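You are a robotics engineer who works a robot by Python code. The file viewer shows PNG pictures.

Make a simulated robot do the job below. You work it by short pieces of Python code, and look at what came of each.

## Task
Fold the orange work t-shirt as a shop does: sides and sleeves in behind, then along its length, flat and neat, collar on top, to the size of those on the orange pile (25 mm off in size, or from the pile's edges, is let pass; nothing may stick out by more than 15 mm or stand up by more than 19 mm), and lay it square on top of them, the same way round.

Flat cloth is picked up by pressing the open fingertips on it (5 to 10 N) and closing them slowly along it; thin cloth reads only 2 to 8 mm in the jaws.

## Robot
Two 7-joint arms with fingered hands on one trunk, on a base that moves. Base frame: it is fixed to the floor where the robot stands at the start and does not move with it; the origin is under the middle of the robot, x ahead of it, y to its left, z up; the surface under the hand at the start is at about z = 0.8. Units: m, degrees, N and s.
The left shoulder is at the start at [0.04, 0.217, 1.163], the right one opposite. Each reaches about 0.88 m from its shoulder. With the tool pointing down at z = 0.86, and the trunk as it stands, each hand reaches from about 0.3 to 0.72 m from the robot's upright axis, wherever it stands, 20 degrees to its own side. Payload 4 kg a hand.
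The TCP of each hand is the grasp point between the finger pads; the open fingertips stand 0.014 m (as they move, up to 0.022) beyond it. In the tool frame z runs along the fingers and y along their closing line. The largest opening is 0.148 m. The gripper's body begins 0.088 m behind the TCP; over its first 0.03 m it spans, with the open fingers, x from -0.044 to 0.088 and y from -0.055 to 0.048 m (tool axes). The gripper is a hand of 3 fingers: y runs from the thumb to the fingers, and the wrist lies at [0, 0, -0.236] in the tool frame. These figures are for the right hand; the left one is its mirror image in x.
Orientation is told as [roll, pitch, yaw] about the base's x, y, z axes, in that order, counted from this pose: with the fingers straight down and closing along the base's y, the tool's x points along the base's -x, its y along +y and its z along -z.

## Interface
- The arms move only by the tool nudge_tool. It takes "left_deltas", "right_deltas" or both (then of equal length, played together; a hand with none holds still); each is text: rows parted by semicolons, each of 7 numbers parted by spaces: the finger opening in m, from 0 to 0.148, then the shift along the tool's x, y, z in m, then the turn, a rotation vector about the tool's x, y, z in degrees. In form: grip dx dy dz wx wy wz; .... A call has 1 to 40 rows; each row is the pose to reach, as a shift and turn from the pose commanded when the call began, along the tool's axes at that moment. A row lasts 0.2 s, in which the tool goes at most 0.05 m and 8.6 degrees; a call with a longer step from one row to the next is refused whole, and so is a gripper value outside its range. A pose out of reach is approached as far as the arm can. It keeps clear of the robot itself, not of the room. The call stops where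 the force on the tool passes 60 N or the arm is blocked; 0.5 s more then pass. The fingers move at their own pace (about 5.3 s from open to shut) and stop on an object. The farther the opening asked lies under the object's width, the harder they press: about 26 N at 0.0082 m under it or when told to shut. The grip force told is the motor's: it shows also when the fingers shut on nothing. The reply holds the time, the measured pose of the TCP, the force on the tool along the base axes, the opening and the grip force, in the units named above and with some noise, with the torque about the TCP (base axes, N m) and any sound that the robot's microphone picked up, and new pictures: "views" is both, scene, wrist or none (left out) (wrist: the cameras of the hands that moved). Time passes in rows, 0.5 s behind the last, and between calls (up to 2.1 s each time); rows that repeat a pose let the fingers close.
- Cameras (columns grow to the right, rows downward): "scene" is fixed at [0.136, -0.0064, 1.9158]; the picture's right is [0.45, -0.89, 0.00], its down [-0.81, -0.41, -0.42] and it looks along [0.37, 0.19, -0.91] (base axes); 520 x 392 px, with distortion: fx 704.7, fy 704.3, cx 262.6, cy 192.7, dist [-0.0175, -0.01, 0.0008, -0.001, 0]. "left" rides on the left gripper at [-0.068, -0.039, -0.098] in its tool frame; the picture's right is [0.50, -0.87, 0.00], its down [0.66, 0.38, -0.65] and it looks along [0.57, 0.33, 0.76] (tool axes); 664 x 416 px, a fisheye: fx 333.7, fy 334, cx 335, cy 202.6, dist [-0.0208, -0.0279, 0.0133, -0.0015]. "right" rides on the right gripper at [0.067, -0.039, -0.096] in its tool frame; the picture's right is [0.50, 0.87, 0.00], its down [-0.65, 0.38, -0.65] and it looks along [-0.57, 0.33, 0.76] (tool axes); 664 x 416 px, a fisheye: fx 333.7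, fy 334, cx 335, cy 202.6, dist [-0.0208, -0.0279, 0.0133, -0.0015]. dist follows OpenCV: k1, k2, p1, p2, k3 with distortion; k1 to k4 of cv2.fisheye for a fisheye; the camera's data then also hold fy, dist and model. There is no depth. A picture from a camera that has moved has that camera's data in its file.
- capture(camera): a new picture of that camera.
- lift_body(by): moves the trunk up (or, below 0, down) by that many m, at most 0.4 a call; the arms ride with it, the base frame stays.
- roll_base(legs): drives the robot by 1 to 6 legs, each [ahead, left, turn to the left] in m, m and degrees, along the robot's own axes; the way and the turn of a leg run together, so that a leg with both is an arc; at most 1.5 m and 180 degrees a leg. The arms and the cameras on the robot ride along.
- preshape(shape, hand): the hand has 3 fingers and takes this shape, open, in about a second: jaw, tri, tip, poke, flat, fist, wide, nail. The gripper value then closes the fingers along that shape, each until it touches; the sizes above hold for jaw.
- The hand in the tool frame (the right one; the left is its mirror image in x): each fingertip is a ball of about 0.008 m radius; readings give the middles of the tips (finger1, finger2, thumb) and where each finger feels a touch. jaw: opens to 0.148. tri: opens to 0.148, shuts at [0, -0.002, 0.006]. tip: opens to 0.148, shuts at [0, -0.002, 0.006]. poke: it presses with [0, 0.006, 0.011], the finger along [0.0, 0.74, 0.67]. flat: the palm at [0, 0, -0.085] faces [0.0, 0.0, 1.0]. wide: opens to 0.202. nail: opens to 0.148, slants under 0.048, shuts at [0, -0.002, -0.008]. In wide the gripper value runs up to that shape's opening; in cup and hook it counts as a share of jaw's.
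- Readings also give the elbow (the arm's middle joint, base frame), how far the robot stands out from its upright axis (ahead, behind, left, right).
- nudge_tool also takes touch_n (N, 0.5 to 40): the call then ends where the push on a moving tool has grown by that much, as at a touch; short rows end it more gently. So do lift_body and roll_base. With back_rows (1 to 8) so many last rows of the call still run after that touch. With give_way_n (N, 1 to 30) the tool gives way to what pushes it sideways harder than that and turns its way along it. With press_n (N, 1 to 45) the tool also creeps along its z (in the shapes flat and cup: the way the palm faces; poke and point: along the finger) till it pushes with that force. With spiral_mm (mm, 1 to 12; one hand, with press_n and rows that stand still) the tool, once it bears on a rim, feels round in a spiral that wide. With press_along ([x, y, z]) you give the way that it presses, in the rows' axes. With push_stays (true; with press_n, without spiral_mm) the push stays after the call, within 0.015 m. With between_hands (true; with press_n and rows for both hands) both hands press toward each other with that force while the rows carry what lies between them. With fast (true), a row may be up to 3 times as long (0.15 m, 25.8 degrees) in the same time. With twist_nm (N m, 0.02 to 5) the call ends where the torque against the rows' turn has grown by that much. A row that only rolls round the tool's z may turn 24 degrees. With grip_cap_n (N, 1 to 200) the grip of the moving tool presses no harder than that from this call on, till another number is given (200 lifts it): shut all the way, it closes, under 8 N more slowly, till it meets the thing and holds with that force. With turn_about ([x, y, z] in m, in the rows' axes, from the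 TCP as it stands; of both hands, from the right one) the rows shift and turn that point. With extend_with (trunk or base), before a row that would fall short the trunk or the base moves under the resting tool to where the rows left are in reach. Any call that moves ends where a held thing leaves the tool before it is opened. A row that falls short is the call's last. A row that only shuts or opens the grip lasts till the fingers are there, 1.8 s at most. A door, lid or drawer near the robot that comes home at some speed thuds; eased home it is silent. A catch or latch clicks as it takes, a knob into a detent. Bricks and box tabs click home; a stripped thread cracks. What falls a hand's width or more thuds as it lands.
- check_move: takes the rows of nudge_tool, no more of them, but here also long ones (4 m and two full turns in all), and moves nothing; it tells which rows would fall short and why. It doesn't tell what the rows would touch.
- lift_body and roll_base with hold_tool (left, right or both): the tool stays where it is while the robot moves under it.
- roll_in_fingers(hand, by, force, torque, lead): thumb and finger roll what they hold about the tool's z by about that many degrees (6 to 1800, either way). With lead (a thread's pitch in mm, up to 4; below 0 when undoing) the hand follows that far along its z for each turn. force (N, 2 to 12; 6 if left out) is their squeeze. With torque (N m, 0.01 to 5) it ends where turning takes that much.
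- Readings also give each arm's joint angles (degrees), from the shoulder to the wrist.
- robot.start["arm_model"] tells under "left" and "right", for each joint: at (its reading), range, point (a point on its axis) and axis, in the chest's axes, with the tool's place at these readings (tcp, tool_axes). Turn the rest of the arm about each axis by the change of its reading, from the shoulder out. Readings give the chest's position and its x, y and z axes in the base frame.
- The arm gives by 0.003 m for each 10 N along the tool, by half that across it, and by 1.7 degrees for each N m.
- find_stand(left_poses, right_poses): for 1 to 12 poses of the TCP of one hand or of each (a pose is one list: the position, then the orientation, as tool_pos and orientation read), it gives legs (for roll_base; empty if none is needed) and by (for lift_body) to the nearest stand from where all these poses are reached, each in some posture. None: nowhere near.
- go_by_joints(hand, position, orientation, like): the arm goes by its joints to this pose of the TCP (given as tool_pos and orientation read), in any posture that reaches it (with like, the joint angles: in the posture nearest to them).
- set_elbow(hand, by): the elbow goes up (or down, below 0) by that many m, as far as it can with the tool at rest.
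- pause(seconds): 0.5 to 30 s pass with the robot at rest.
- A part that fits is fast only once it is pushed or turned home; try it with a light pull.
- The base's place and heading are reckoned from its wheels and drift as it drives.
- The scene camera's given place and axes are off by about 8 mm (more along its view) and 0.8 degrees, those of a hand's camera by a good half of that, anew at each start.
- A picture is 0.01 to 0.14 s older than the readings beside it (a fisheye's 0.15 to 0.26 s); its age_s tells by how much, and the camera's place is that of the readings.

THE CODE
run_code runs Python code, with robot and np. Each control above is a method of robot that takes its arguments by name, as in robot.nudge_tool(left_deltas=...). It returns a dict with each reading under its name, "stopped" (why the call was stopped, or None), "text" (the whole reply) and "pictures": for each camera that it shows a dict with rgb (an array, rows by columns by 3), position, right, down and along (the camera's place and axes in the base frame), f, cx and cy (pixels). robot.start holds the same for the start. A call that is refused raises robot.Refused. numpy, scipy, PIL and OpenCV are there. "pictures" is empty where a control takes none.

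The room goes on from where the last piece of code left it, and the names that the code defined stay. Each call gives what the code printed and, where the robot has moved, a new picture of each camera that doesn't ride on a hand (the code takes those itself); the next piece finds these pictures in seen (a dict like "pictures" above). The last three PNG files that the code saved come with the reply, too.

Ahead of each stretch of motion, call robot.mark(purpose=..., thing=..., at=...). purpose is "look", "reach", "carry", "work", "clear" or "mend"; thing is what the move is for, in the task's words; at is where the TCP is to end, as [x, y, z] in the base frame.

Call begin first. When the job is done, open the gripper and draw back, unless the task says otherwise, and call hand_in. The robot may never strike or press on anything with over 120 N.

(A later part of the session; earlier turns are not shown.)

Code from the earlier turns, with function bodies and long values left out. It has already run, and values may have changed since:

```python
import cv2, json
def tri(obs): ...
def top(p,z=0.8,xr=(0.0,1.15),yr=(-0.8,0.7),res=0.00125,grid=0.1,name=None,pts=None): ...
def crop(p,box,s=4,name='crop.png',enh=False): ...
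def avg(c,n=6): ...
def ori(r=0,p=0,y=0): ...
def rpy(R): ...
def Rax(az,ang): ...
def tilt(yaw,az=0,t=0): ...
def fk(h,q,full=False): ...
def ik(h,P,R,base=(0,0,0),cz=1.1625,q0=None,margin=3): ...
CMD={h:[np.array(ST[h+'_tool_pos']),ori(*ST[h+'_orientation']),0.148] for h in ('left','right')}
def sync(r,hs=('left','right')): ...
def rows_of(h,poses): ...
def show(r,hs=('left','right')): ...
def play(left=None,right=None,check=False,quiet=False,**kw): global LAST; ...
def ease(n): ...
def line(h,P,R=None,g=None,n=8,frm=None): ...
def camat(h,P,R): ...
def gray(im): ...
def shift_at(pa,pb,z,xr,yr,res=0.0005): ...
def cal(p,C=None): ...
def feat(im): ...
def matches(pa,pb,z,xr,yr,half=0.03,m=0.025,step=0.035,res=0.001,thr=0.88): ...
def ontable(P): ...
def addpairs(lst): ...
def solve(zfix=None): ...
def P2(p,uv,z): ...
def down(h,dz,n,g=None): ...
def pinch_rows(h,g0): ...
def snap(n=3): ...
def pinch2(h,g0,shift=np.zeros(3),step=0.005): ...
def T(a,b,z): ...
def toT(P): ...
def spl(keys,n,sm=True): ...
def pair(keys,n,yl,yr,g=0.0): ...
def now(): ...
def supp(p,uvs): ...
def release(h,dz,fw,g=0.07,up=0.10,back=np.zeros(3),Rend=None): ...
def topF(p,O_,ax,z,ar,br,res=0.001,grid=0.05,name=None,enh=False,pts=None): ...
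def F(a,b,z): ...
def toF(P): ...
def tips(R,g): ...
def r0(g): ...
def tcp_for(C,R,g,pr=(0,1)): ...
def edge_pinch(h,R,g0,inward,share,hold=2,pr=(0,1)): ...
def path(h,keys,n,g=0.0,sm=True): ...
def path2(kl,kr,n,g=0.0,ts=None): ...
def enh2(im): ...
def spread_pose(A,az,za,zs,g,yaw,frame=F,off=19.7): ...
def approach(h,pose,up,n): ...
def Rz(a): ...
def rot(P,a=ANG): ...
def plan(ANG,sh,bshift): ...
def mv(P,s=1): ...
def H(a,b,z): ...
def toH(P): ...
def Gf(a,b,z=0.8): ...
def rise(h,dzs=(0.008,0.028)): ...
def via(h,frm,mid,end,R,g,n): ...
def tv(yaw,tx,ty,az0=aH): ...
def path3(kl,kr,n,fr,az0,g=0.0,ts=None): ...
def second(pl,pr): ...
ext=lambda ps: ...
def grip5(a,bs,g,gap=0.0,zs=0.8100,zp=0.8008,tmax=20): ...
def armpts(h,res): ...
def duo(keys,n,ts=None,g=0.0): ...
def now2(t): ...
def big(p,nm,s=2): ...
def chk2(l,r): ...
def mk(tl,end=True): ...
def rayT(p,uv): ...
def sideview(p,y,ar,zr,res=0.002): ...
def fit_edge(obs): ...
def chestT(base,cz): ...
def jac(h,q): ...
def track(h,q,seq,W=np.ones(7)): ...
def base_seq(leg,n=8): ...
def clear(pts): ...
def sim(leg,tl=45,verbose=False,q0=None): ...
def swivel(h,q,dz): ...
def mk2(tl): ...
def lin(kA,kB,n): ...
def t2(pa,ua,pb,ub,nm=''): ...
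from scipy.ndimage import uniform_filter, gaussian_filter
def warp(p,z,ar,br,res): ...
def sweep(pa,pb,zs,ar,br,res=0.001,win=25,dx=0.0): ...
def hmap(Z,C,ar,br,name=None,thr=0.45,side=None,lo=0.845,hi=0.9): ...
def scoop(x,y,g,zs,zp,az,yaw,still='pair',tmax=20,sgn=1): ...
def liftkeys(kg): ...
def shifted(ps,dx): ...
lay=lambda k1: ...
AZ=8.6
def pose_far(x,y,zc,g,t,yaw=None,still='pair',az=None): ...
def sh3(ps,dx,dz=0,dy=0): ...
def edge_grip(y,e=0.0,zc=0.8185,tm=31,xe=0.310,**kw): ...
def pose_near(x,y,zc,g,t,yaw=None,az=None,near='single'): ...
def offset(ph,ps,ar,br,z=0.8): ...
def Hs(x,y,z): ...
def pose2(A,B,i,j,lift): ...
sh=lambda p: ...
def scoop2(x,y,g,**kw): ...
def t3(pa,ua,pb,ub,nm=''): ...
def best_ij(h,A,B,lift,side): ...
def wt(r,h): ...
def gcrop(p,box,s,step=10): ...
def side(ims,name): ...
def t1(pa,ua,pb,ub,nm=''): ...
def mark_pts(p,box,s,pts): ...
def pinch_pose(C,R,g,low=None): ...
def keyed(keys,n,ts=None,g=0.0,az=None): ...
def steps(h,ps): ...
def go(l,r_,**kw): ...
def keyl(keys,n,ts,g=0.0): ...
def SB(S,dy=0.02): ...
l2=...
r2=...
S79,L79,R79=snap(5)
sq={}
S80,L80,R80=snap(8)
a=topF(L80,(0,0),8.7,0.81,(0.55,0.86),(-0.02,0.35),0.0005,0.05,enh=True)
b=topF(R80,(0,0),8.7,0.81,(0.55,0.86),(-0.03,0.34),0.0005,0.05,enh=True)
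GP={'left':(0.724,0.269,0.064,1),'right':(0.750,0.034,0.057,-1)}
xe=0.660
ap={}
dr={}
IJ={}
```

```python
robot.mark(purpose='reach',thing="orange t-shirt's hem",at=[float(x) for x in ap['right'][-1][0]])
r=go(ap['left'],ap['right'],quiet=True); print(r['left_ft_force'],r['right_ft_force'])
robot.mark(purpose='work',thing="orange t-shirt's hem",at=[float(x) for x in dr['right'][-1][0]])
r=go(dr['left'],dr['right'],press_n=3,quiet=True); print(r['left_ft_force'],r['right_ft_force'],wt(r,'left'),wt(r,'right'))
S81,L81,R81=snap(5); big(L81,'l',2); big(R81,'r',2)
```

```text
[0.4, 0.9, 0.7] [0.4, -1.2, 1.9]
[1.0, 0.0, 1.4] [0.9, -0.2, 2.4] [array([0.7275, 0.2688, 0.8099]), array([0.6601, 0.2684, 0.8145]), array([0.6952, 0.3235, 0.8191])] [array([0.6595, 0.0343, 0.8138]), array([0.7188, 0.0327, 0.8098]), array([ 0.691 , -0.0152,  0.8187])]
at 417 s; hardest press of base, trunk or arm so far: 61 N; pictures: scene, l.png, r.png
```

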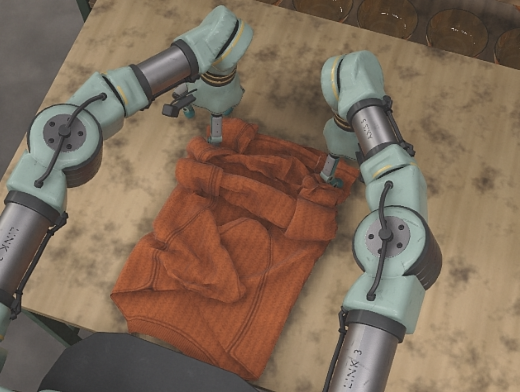

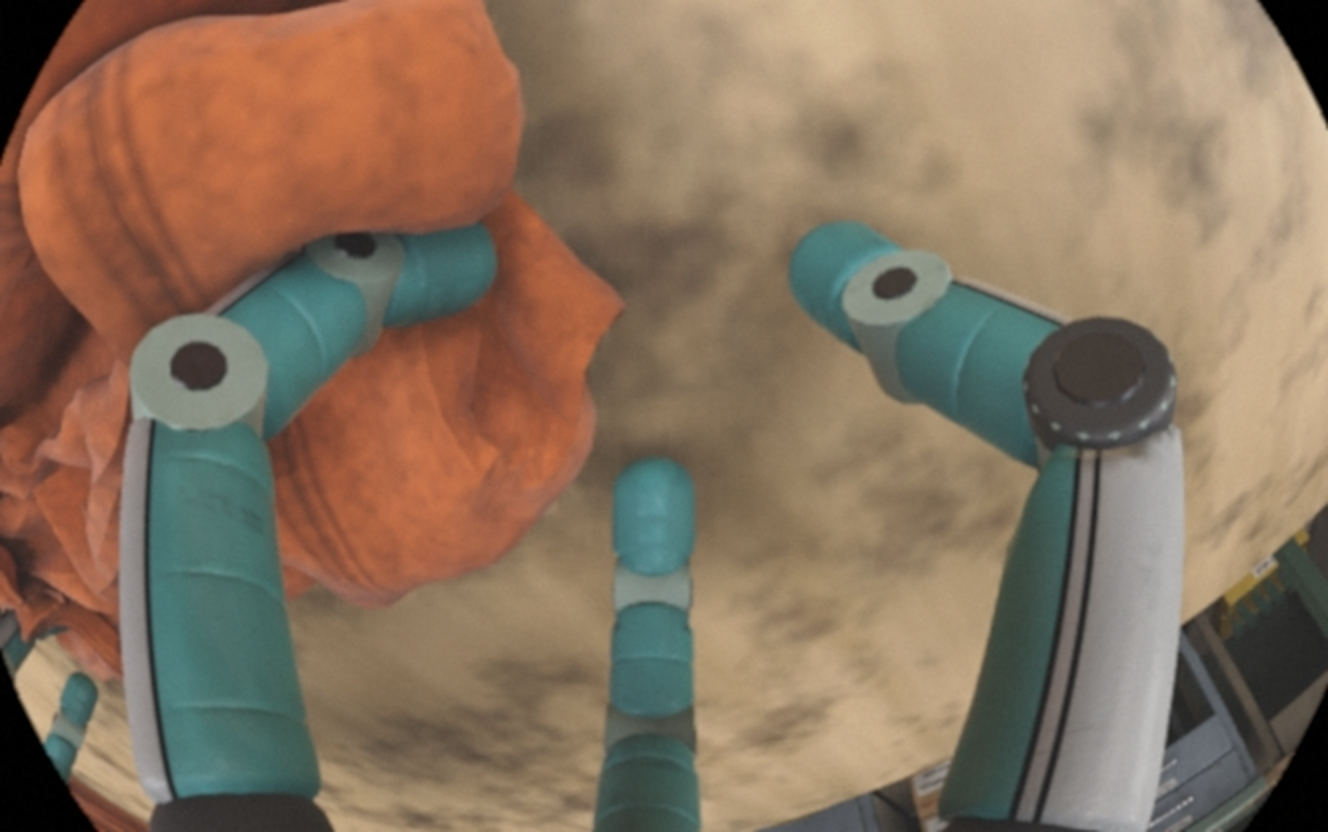

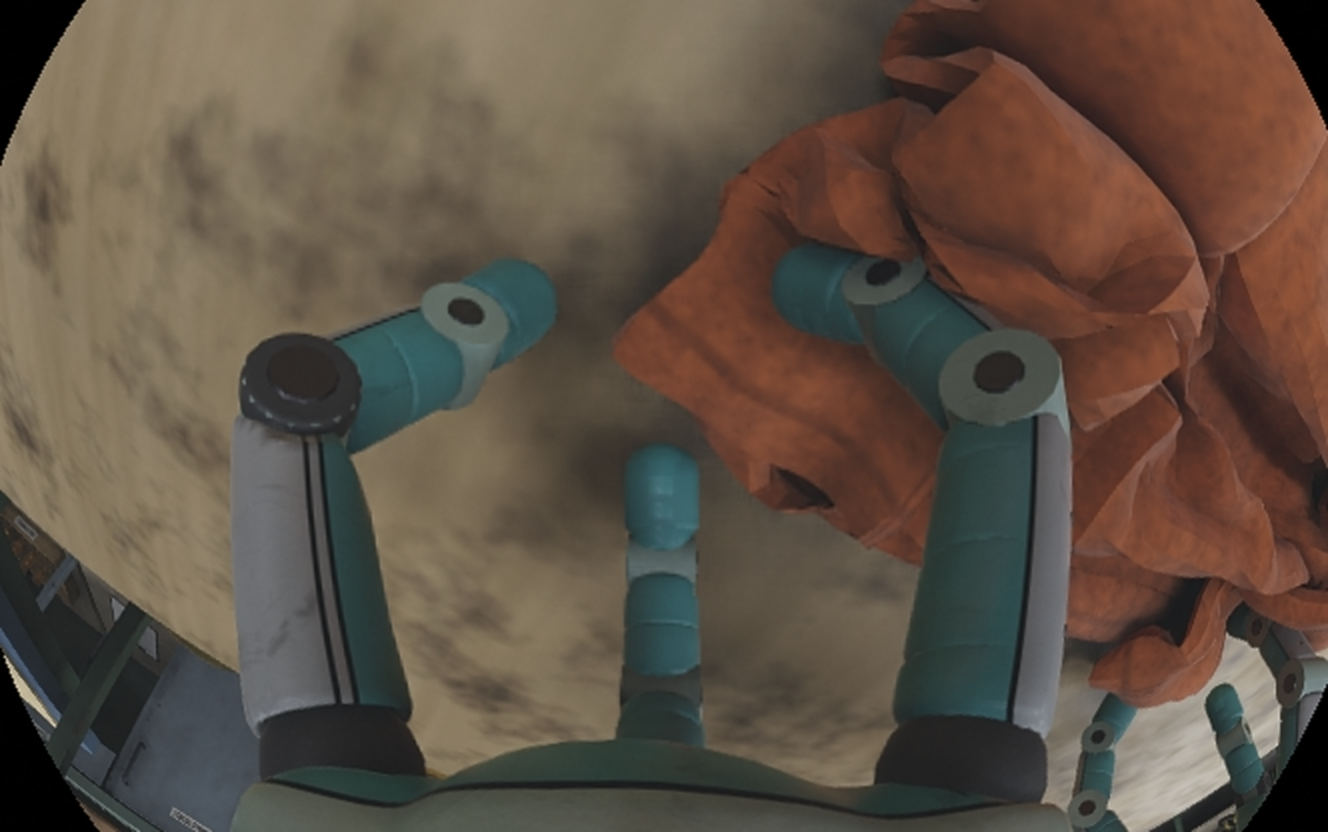

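```python
sq={}
for h,(x,y,d0,sd) in GP.items():
    i,j=IJ[h]; out=[]
    ds=[d0]*2+list(np.linspace(d0,0.03,8)[1:])
    for d in ds:
        dz=-0.004*(d-0.024)/(d0-0.024)
        out.append(pose2(T(xe,y,0.8137),T(xe+d,y,0.8137+dz),i,j,7))
    P,R,g=out[-1]
    out+=[(P+T(-0.002*min(k+1,3),0,0),R,g_) for k,g_ in enumerate((0.012,0.006,0,0,0,0))]
    sq[h]=out
robot.mark(purpose='work',thing="orange t-shirt's hem",at=[float(x) for x in sq['right'][-1][0]])
r=go(sq['left'],sq['right'],press_n=5,quiet=True); print(r['left_ft_force'],r['right_ft_force'],r['left_finger_gap'],r['right_finger_gap'],wt(r,'left'),wt(r,'right'))
for h in sq: CMD[h][2]=0.0
a=toT(CMD['left'][0]); b=toT(CMD['right'][0]); print(a,b)
ll=via('left',CMD['left'],T(a[0]+0.001,a[1],0.86),T(0.685,a[1],0.93),tv(AZ+175,8,0,AZ),0.0,8); rr=via('right',CMD['right'],T(b[0]+0.001,b[1],0.86),T(0.685,b[1],0.93),tv(AZ+5,8,0,AZ),0.0,8)
robot.mark(purpose='work',thing="orange t-shirt's lengthwise fold",at=[float(x) for x in rr[-1][0]])
r=go(ll,rr)
S82,L82,R82=snap(5); big(L82,'l',2); big(R82,'r',2); crop(S82,(110,15,450,300),3,'c1.png',True)
```

```text
[0.9, 0.6, 3.2] [1.3, 0.0, 5.0] 0.0014 0.0176 [array([0.6791, 0.2722, 0.8099]), array([0.6617, 0.2747, 0.8107]), array([0.6673, 0.2818, 0.809 ])] [array([0.6595, 0.0278, 0.8116]), array([0.676 , 0.0267, 0.8122]), array([0.669 , 0.0156, 0.8126])]
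[0.66784701 0.27808054 0.8143    ] [0.66903897 0.02539279 0.8137    ]
t 423.0 stopped None
left [0.6345, 0.3783, 0.9281] [-0.7, 8.1, -176.6] F [0.0, 0.1, -1.2] gap 0.0011 gf 26.2 q [101.7, 19.6, -96.0, 66.9, -118.1, 104.8, 98.4]
   tips [[-0.0052, 0.0042, 0.0024], [0.0104, 0.0072, 0.0052], [-0.0003, -0.0041, 0.005]] elbow [0.358, 0.52, 1.148]
right [0.6722, 0.1283, 0.9274] [-1.1, -7.9, 13.9] F [-0.1, 0.0, -0.3] gap 0.0171 gf 26.0 q [107.0, 18.2, -107.1, 67.3, -106.2, 96.6, 102.6]
   tips [[0.0095, 0.0027, 0.002], [-0.007, 0.0014, 0.0012], [0.0, -0.0096, 0.0023]] elbow [0.451, -0.088, 1.175]
base [0.0229, 0.1525, 9.0] chest [0.0309, 0.1525, 1.0778]
   left joints allow a turn about the tool's z of [270.0, -80.0]
   right joints allow a turn about the tool's z of [70.0, -270.0]
   hardest press of base, trunk or arm so far 61 N
   stops so far 1
at 423 s; hardest press of base, trunk or arm so far: 61 N; pictures: scene, l.png, r.png, c1.png
```

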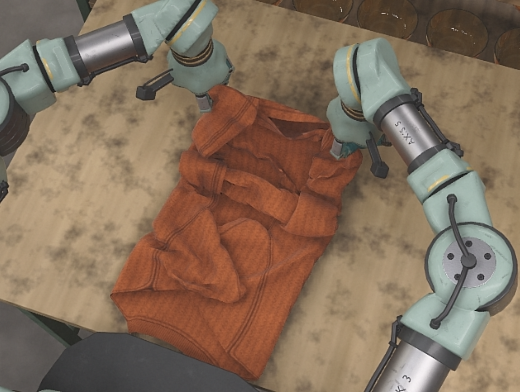

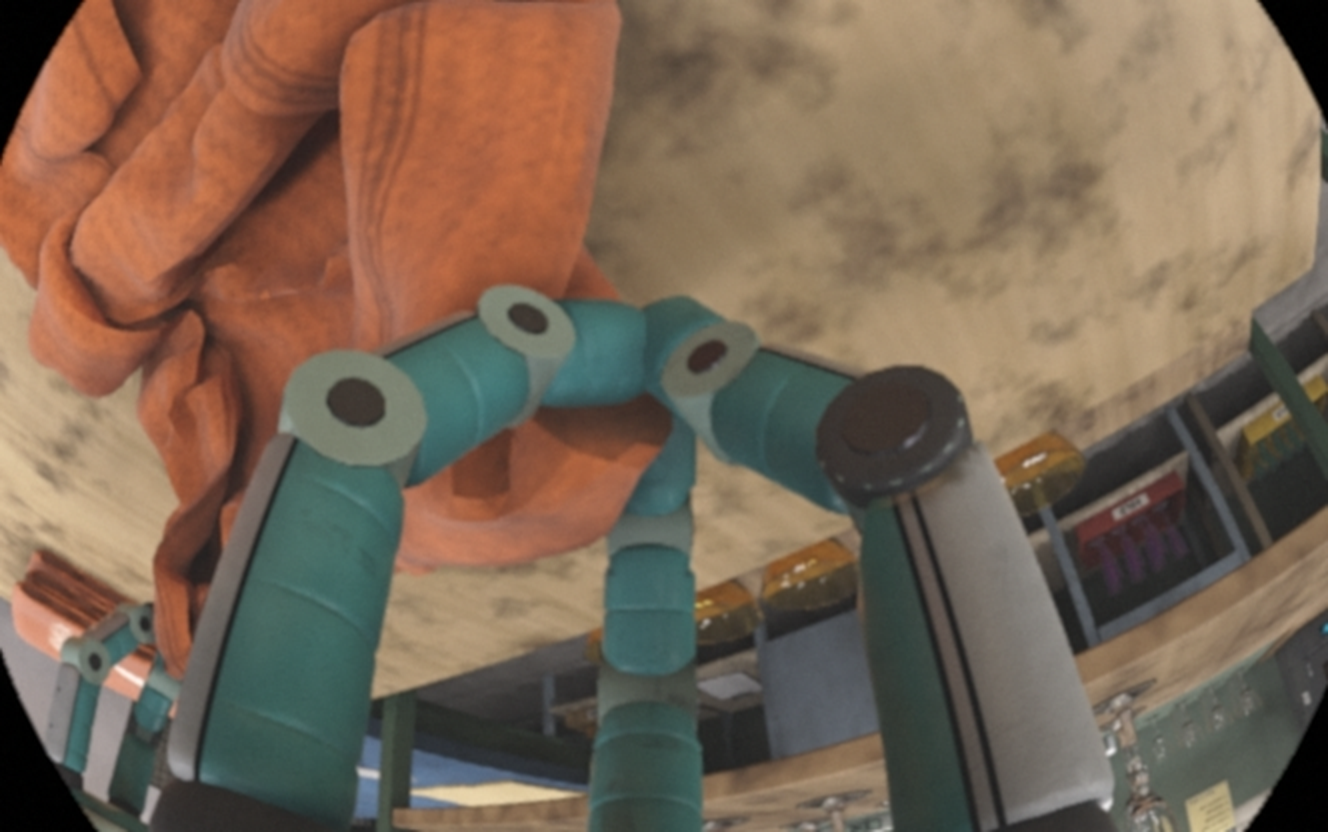

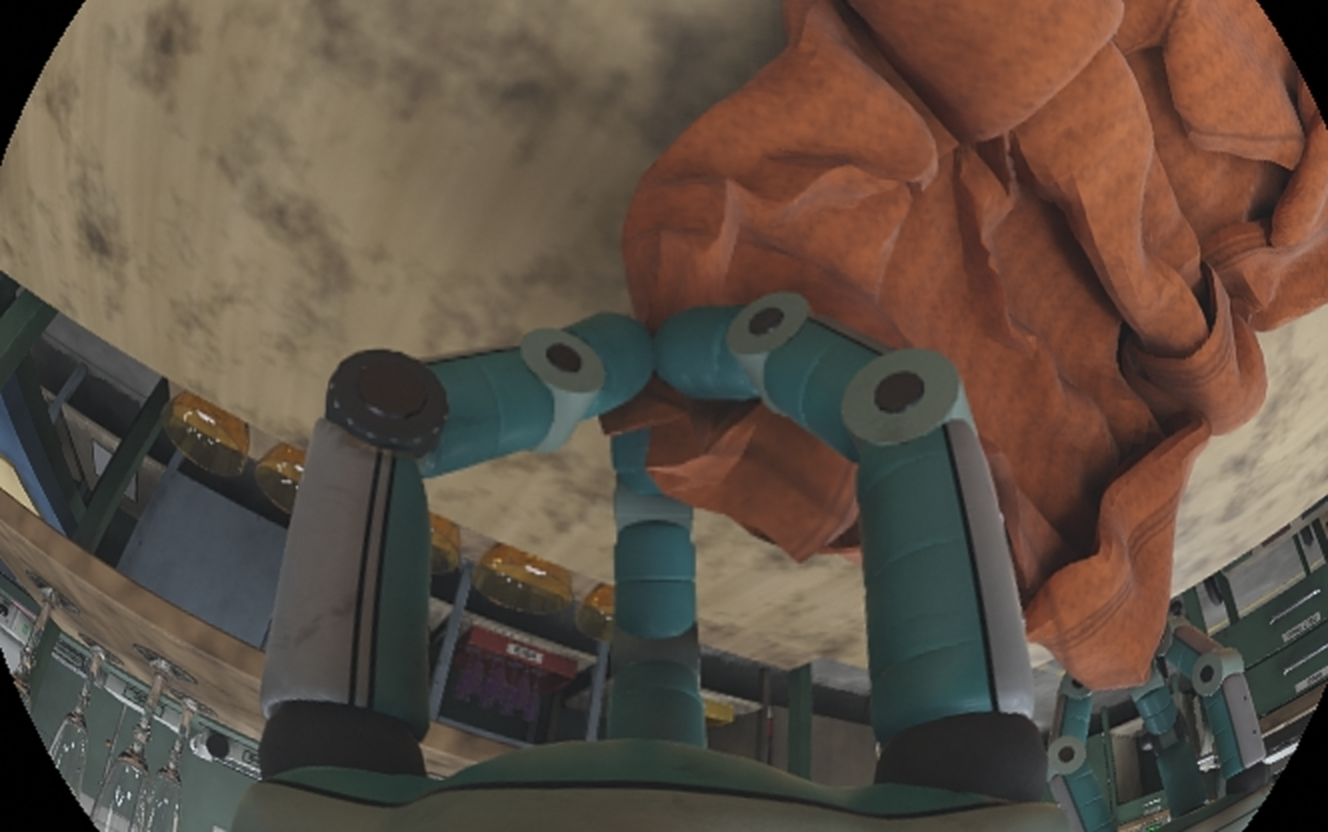

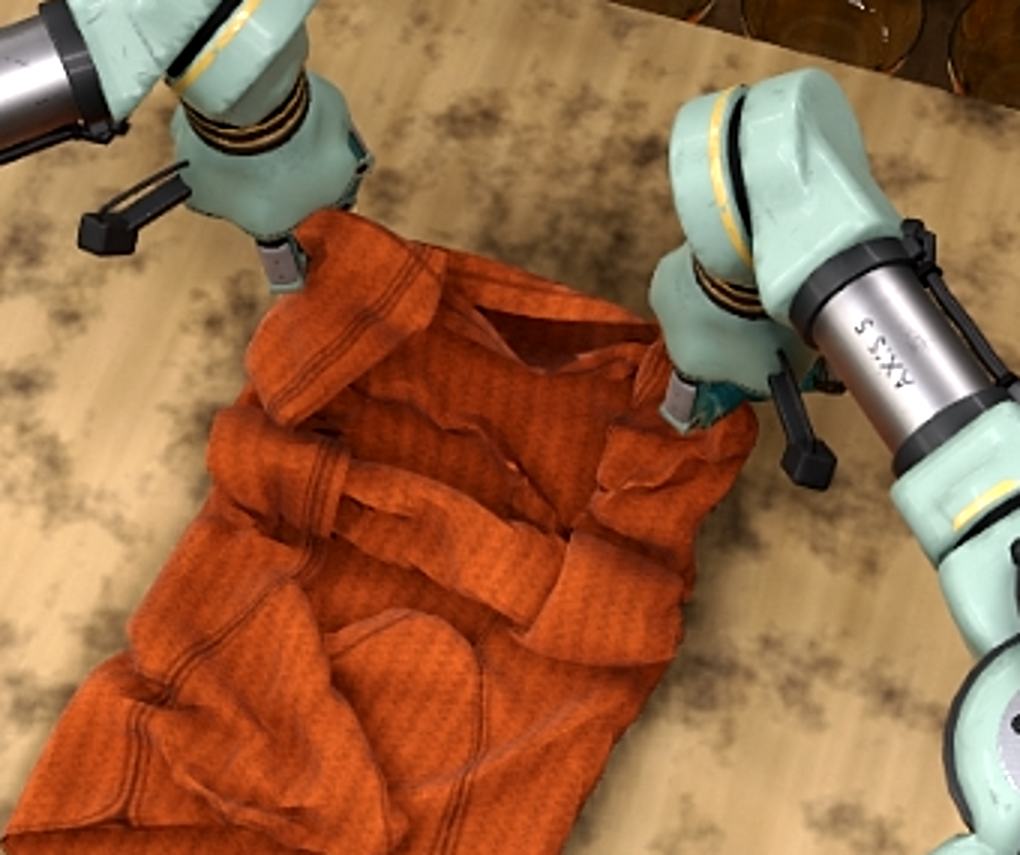

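```python
ll=keyed([[0.685,0.278,0.93,175,8,0],[0.72,0.276,1.0,175,16,0],[0.735,0.275,1.065,175,24,0]],10)
rr=keyed([[0.685,0.0254,0.93,5,8,0],[0.715,0.027,1.0,5,16,0],[0.725,0.028,1.065,5,24,0]],10)
robot.mark(purpose='work',thing="orange t-shirt's lengthwise fold",at=[float(x) for x in rr[-1][0]])
r=go(ll,rr)
S83,L83,R83=snap(5); big(L83,'l',2); big(R83,'r',2); big(S83,'s',2)
```

```text
t 425.7 stopped None
left [0.6846, 0.3829, 1.064] [-2.1, 24.0, -177.0] F [-0.2, 0.9, -1.2] gap 0.0011 gf 26.1 q [112.3, 16.7, -94.1, 59.7, -120.8, 102.2, 95.7]
   tips [[-0.0052, 0.0042, 0.0024], [0.0104, 0.0072, 0.0052], [-0.0003, -0.0041, 0.005]] elbow [0.346, 0.499, 1.213]
right [0.7111, 0.1384, 1.0623] [-2.7, -23.6, 14.4] F [-0.3, -1.6, -0.2] gap 0.0168 gf 26.1 q [117.7, 16.9, -104.9, 63.9, -109.8, 95.3, 102.2]
   tips [[0.0071, 0.0034, 0.0019], [-0.007, 0.0014, 0.0012], [0.0, -0.0096, 0.0023]] elbow [0.428, -0.082, 1.238]
base [0.0229, 0.1525, 9.0] chest [0.0306, 0.1523, 1.0778]
   left joints allow a turn about the tool's z of [270.0, -90.0]
   right joints allow a turn about the tool's z of [70.0, -270.0]
   hardest press of base, trunk or arm so far 61 N
   stops so far 1
at 426 s; hardest press of base, trunk or arm so far: 61 N; pictures: scene, l.png, r.png, s.png
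```

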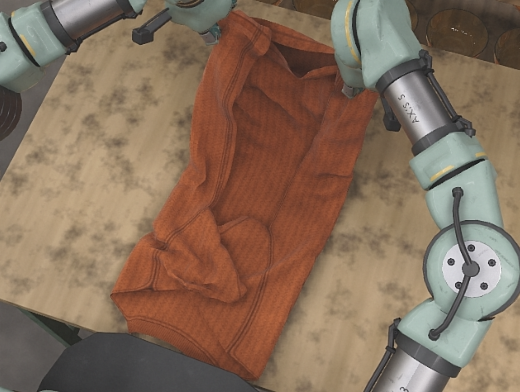

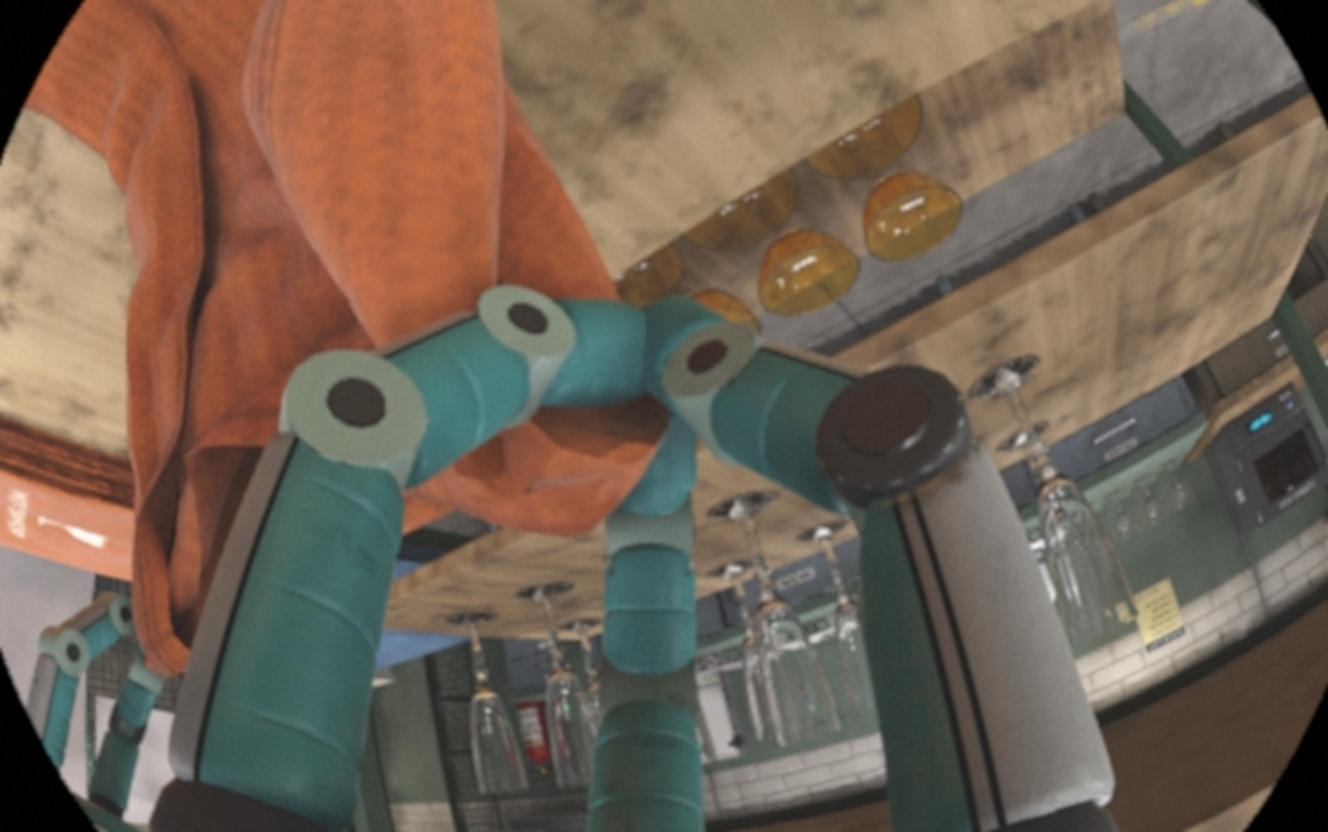

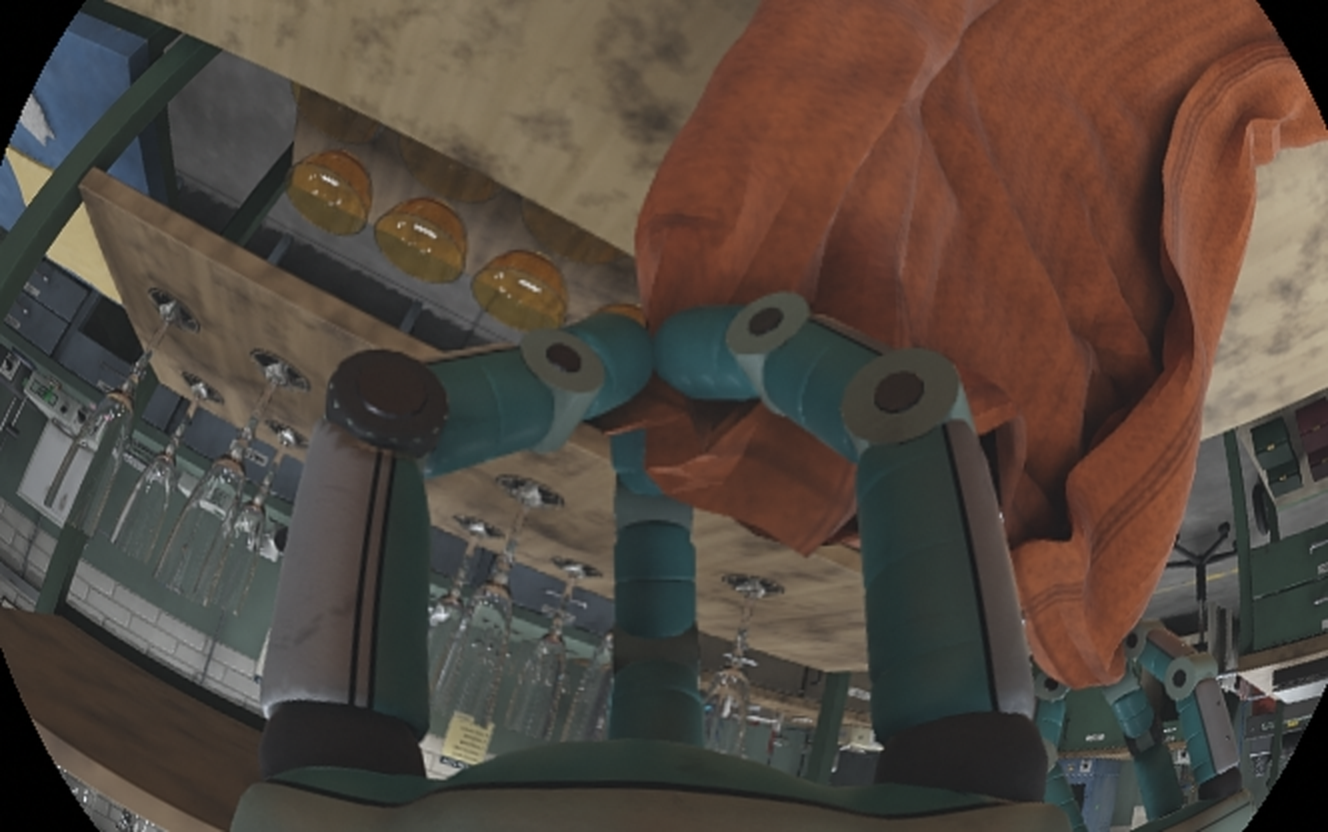

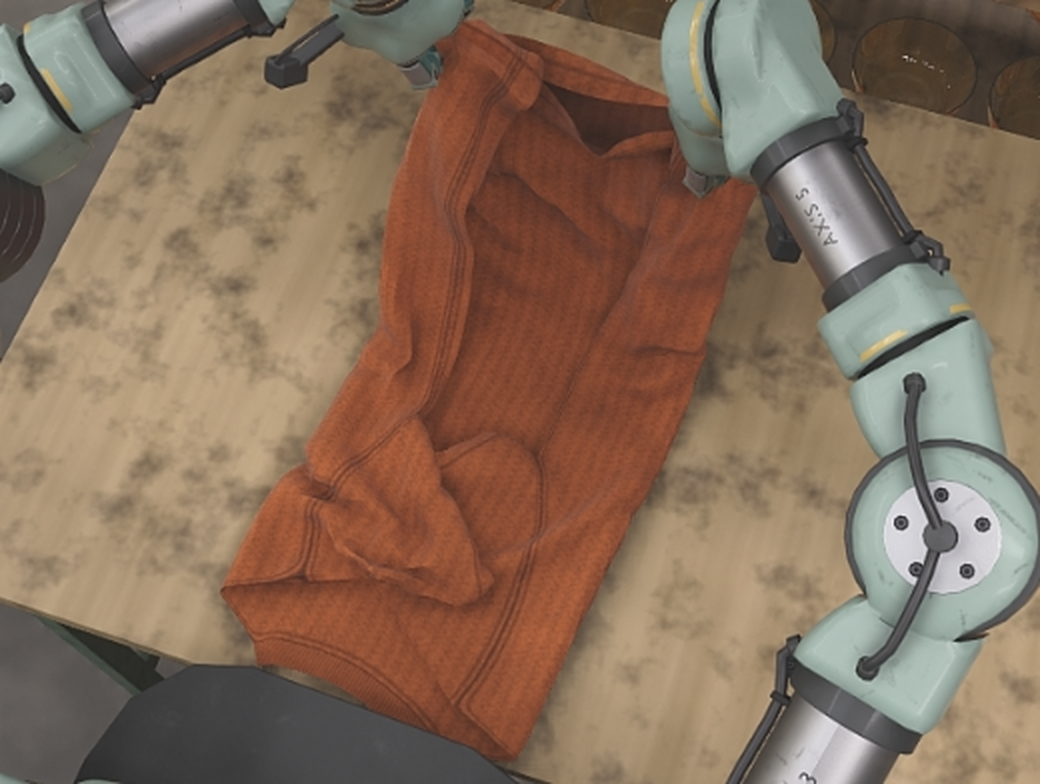

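```python
robot.mark(purpose='work',thing="orange t-shirt's lengthwise fold",at=[float(x) for x in CMD['right'][0]+T(-0.17,0.04,0)])
r=robot.roll_base(legs=[[-0.17,0.04,0]]); LAST=r; sync(r); show(r); print(toT(np.r_[r['robot x, y, heading'][:2],0]),[toT(CMD[h][0]).round(3) for h in CMD])
S84,L84,R84=snap(6); big(L84,'l',2); big(R84,'r',2); big(S84,'s',2)
for p,ar,br in ((L84,(0.5,0.7),(0.34,0.45)),(R84,(0.5,0.7),(-0.14,-0.02)),(L84,(0.7,0.9),(0.32,0.45)),(R84,(0.7,0.9),(-0.14,-0.02))): print(offset(p,S84,ar,br))
```

```text
t 428.7 stopped None
left [0.5117, 0.3965, 1.0629] [-2.2, 23.7, -176.9] F [-0.1, 0.6, -1.0] gap 0.0011 gf 25.5 q [112.3, 16.6, -94.2, 59.6, -120.8, 102.4, 95.5]
   tips [[-0.0052, 0.0042, 0.0024], [0.0104, 0.0072, 0.0052], [-0.0003, -0.0041, 0.005]] elbow [0.173, 0.512, 1.213]
right [0.5389, 0.1515, 1.0621] [-2.6, -23.9, 14.4] F [-0.4, -1.1, 0.6] gap 0.0168 gf 25.9 q [117.8, 17.1, -104.8, 64.4, -109.9, 95.0, 102.6]
   tips [[0.0071, 0.0034, 0.0019], [-0.007, 0.0014, 0.0012], [0.0, -0.0096, 0.0023]] elbow [0.255, -0.071, 1.239]
base [-0.1423, 0.1624, 9.1] chest [-0.1416, 0.1647, 1.0778]
   hardest press of base, trunk or arm so far 61 N
   stops so far 1
[-0.11609792  0.18205582  0.        ] [array([0.566, 0.315, 1.063]), array([0.556, 0.068, 1.062])]
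(np.float64(-0.03), np.float64(0.025), 0.21)
(np.float64(-0.03), np.float64(0.01), 0.12)
(np.float64(-0.03), np.float64(-0.015), 0.16)
(np.float64(0.005), np.float64(0.026), 0.46)
at 430 s; hardest press of base, trunk or arm so far: 61 N; pictures: scene, l.png, r.png, s.png
```

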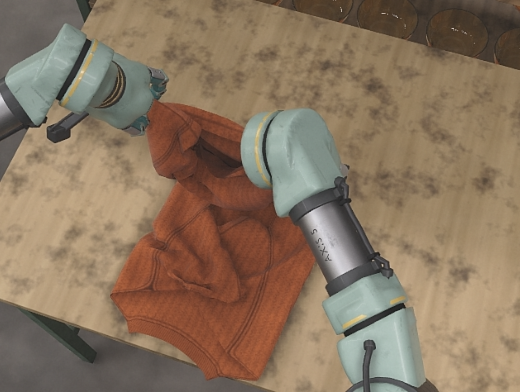

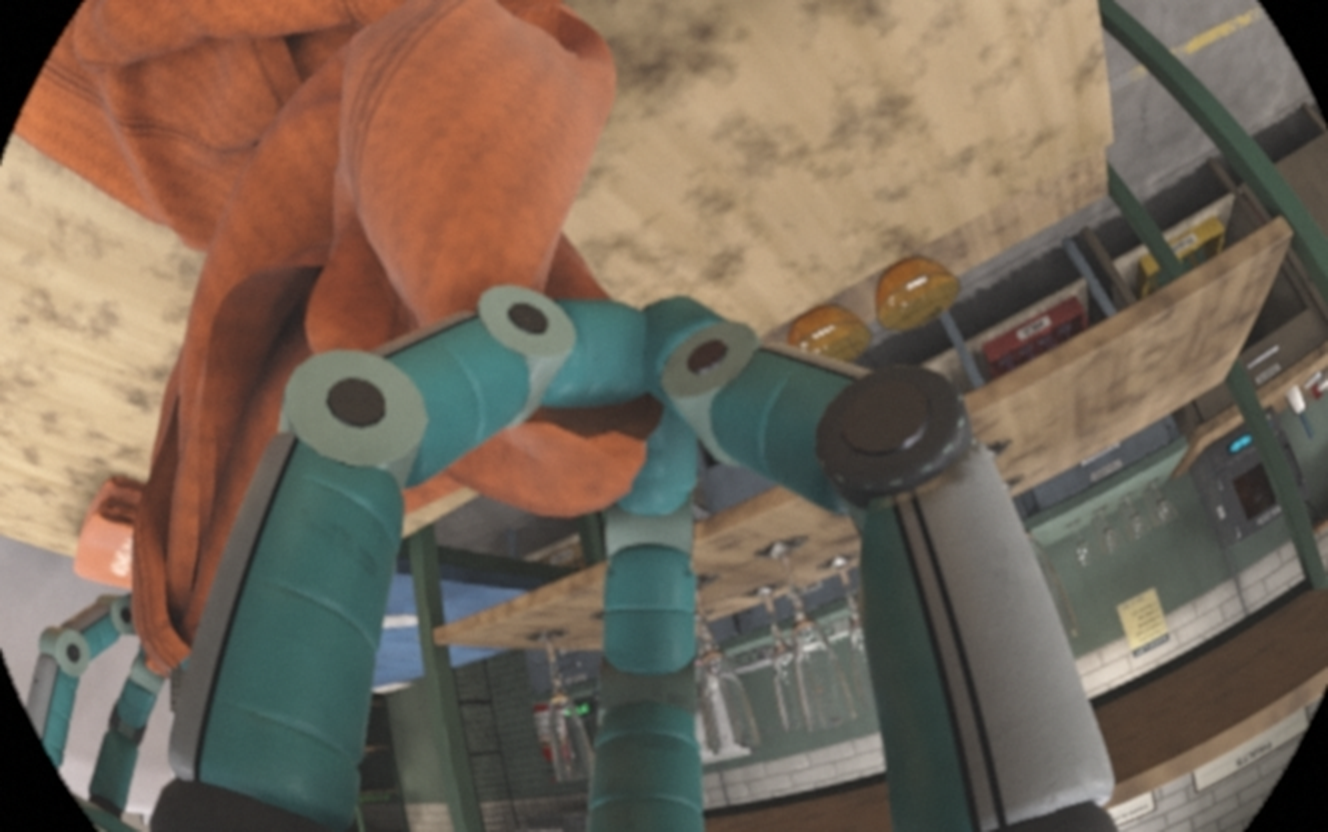

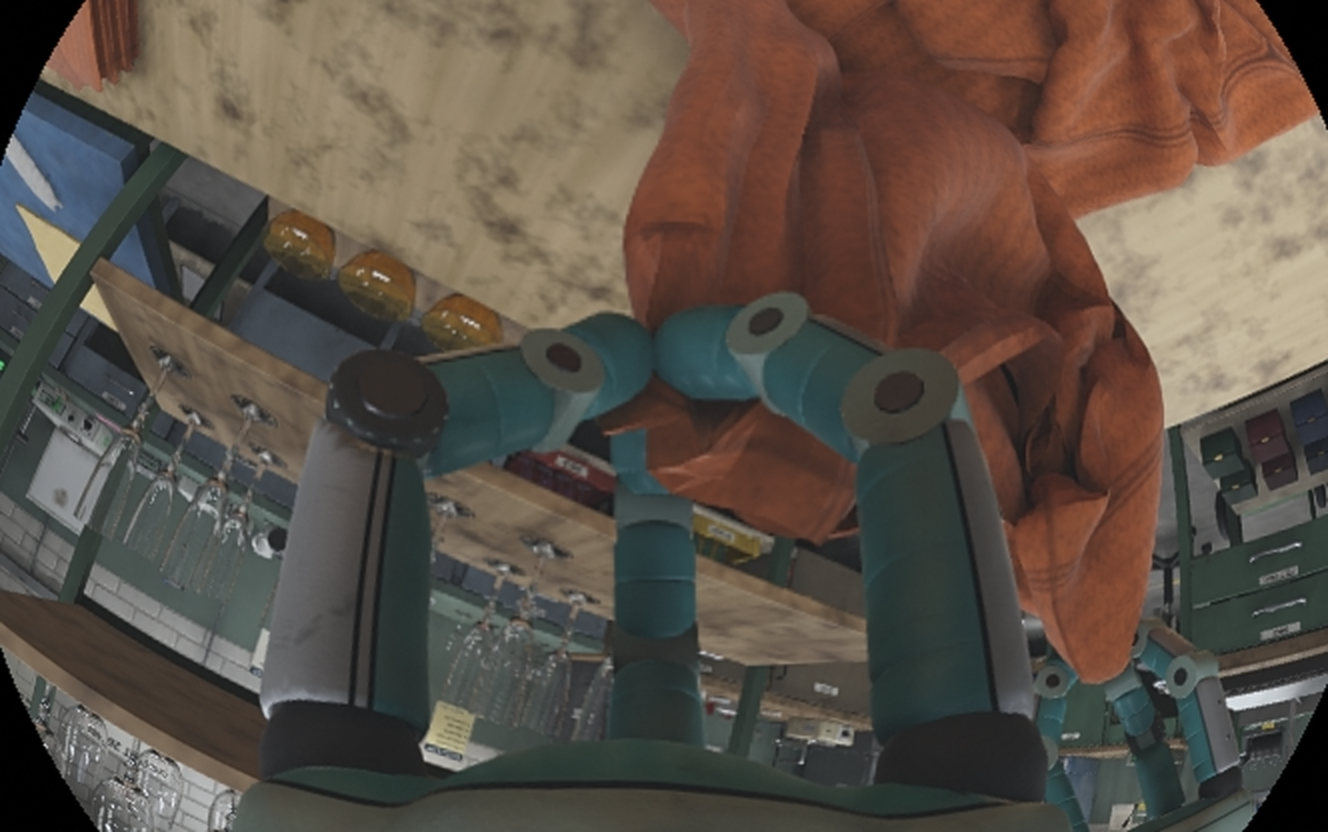

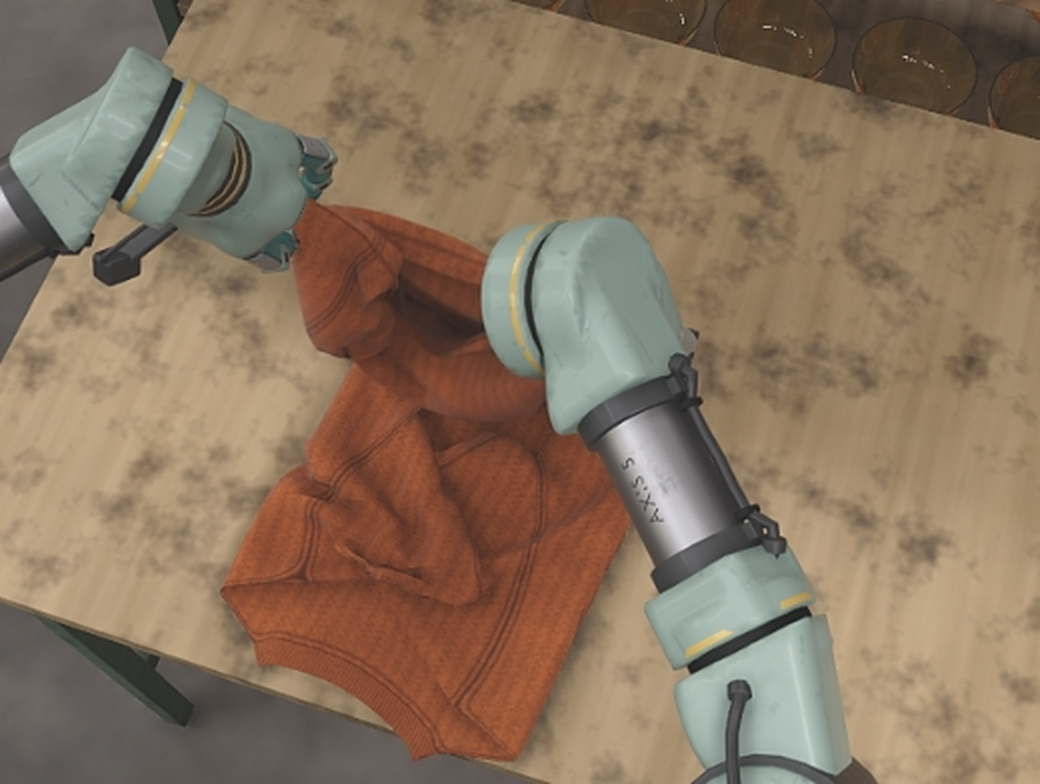

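```python
def offs(ph,ps,ar,br,z=0.8,m=0.045):
    A=topF(ph,(0,0),8.7,z,ar,br,0.001,0).astype(np.float32).mean(-1)
    Bm=topF(ps,(0,0),8.7,z,(ar[0]-m,ar[1]+m),(br[0]-m,br[1]+m),0.001,0).astype(np.float32).mean(-1)
    f=lambda x:gaussian_filter(x,2)-gaussian_filter(x,14)
    c=cv2.matchTemplate(f(Bm),f(A),cv2.TM_CCOEFF_NORMED); i,j=np.unravel_index(c.argmax(),c.shape); k=int(round(m*1000))
    return round(float(i-k)*0.001,3),round(float(j-k)*0.001,3),round(float(c.max()),2)
for p,ar,br in ((R84,(0.68,0.85),(-0.2,-0.04)),(R84,(0.72,0.9),(-0.12,0.02)),(R84,(0.6,0.75),(-0.25,-0.12)),(L84,(0.68,0.85),(0.3,0.45)),(L84,(0.75,0.9),(0.25,0.42))): print(ar,br,offs(p,S84,ar,br))
side([topF(R84,(0,0),8.7,0.803,(0.25,0.95),(-0.25,0.45),0.001,0.05,enh=True),topF(S84,(0,0),8.7,0.803,(0.25,0.95),(-0.25,0.45),0.001,0.05,enh=True)],'tt.png')
topF(S84,(0,0),8.7,0.805,(0.25,0.5),(-0.02,0.38),0.0004,0.02,enh=True,name='ts.png')
```

```text
(0.68, 0.85) (-0.2, -0.04) (0.005, 0.027, 0.37)
(0.72, 0.9) (-0.12, 0.02) (0.003, 0.026, 0.78)
(0.6, 0.75) (-0.25, -0.12) (0.004, -0.02, 0.19)
(0.68, 0.85) (0.3, 0.45) (-0.045, -0.037, 0.24)
(0.75, 0.9) (0.25, 0.42) (-0.009, 0.028, 0.82)
at 430 s; hardest press of base, trunk or arm so far: 61 N; pictures: tt.png, ts.png
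```

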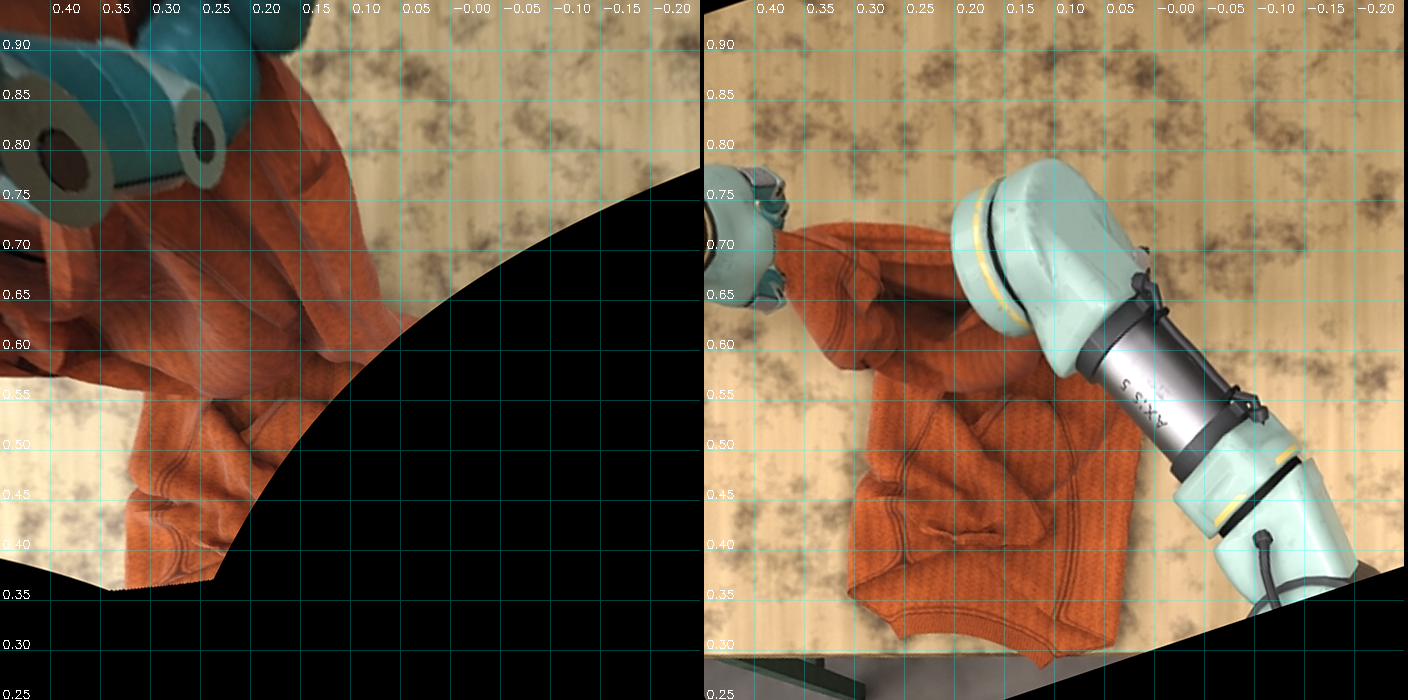

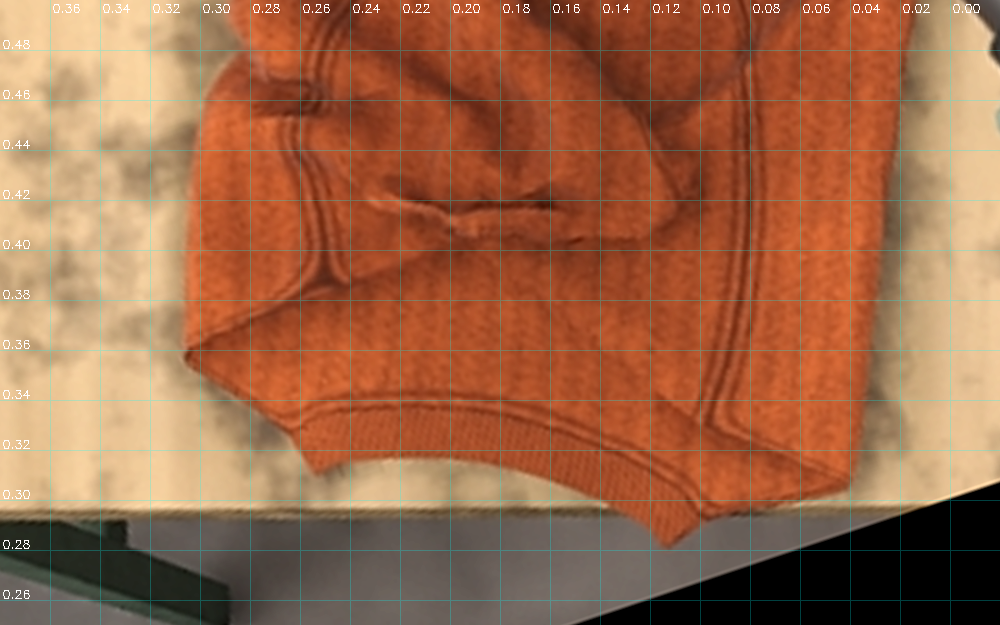

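```python
S0=dict(robot.start['pictures']['scene']); S0['cam']='scene'
topF(S0,(0,0),8.7,0.803,(0.22,1.05),(-0.45,0.55),0.001,0.05,enh=True,name='t0.png')
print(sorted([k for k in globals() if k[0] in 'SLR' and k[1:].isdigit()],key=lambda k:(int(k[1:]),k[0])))
```

```text
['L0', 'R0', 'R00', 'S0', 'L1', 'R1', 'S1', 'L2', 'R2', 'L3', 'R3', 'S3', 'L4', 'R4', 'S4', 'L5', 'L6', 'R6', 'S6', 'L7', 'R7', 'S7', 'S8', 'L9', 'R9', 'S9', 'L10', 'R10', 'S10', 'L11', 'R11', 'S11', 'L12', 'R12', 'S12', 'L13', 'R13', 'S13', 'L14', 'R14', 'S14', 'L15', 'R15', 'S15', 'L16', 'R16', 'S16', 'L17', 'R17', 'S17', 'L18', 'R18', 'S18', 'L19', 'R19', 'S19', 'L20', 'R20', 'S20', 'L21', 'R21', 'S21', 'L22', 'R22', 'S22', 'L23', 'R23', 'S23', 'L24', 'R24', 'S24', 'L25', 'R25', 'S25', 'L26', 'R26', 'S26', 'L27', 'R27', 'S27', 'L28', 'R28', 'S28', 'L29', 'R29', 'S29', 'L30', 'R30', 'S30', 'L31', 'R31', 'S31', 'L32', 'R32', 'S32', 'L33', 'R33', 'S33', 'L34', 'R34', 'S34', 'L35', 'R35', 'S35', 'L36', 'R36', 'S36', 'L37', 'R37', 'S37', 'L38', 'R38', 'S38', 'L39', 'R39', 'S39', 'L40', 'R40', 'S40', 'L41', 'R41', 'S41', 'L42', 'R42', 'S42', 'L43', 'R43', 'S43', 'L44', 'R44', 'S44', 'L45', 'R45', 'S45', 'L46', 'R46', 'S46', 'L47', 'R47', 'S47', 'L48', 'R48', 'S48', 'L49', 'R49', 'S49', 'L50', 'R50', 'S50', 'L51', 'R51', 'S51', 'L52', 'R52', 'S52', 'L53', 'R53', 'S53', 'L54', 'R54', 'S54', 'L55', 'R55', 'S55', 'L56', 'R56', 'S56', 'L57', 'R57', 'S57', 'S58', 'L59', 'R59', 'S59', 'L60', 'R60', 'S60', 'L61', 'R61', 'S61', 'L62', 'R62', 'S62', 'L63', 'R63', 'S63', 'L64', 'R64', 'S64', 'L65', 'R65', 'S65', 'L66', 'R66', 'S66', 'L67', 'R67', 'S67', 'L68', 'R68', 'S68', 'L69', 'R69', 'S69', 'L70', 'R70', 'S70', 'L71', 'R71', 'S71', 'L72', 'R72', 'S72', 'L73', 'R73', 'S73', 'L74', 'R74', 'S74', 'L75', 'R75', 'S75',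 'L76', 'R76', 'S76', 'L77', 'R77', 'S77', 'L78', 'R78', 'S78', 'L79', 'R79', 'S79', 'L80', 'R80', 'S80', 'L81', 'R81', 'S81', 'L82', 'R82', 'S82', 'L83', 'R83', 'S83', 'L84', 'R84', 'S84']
at 430 s; hardest press of base, trunk or arm so far: 61 N; pictures: t0.png
```

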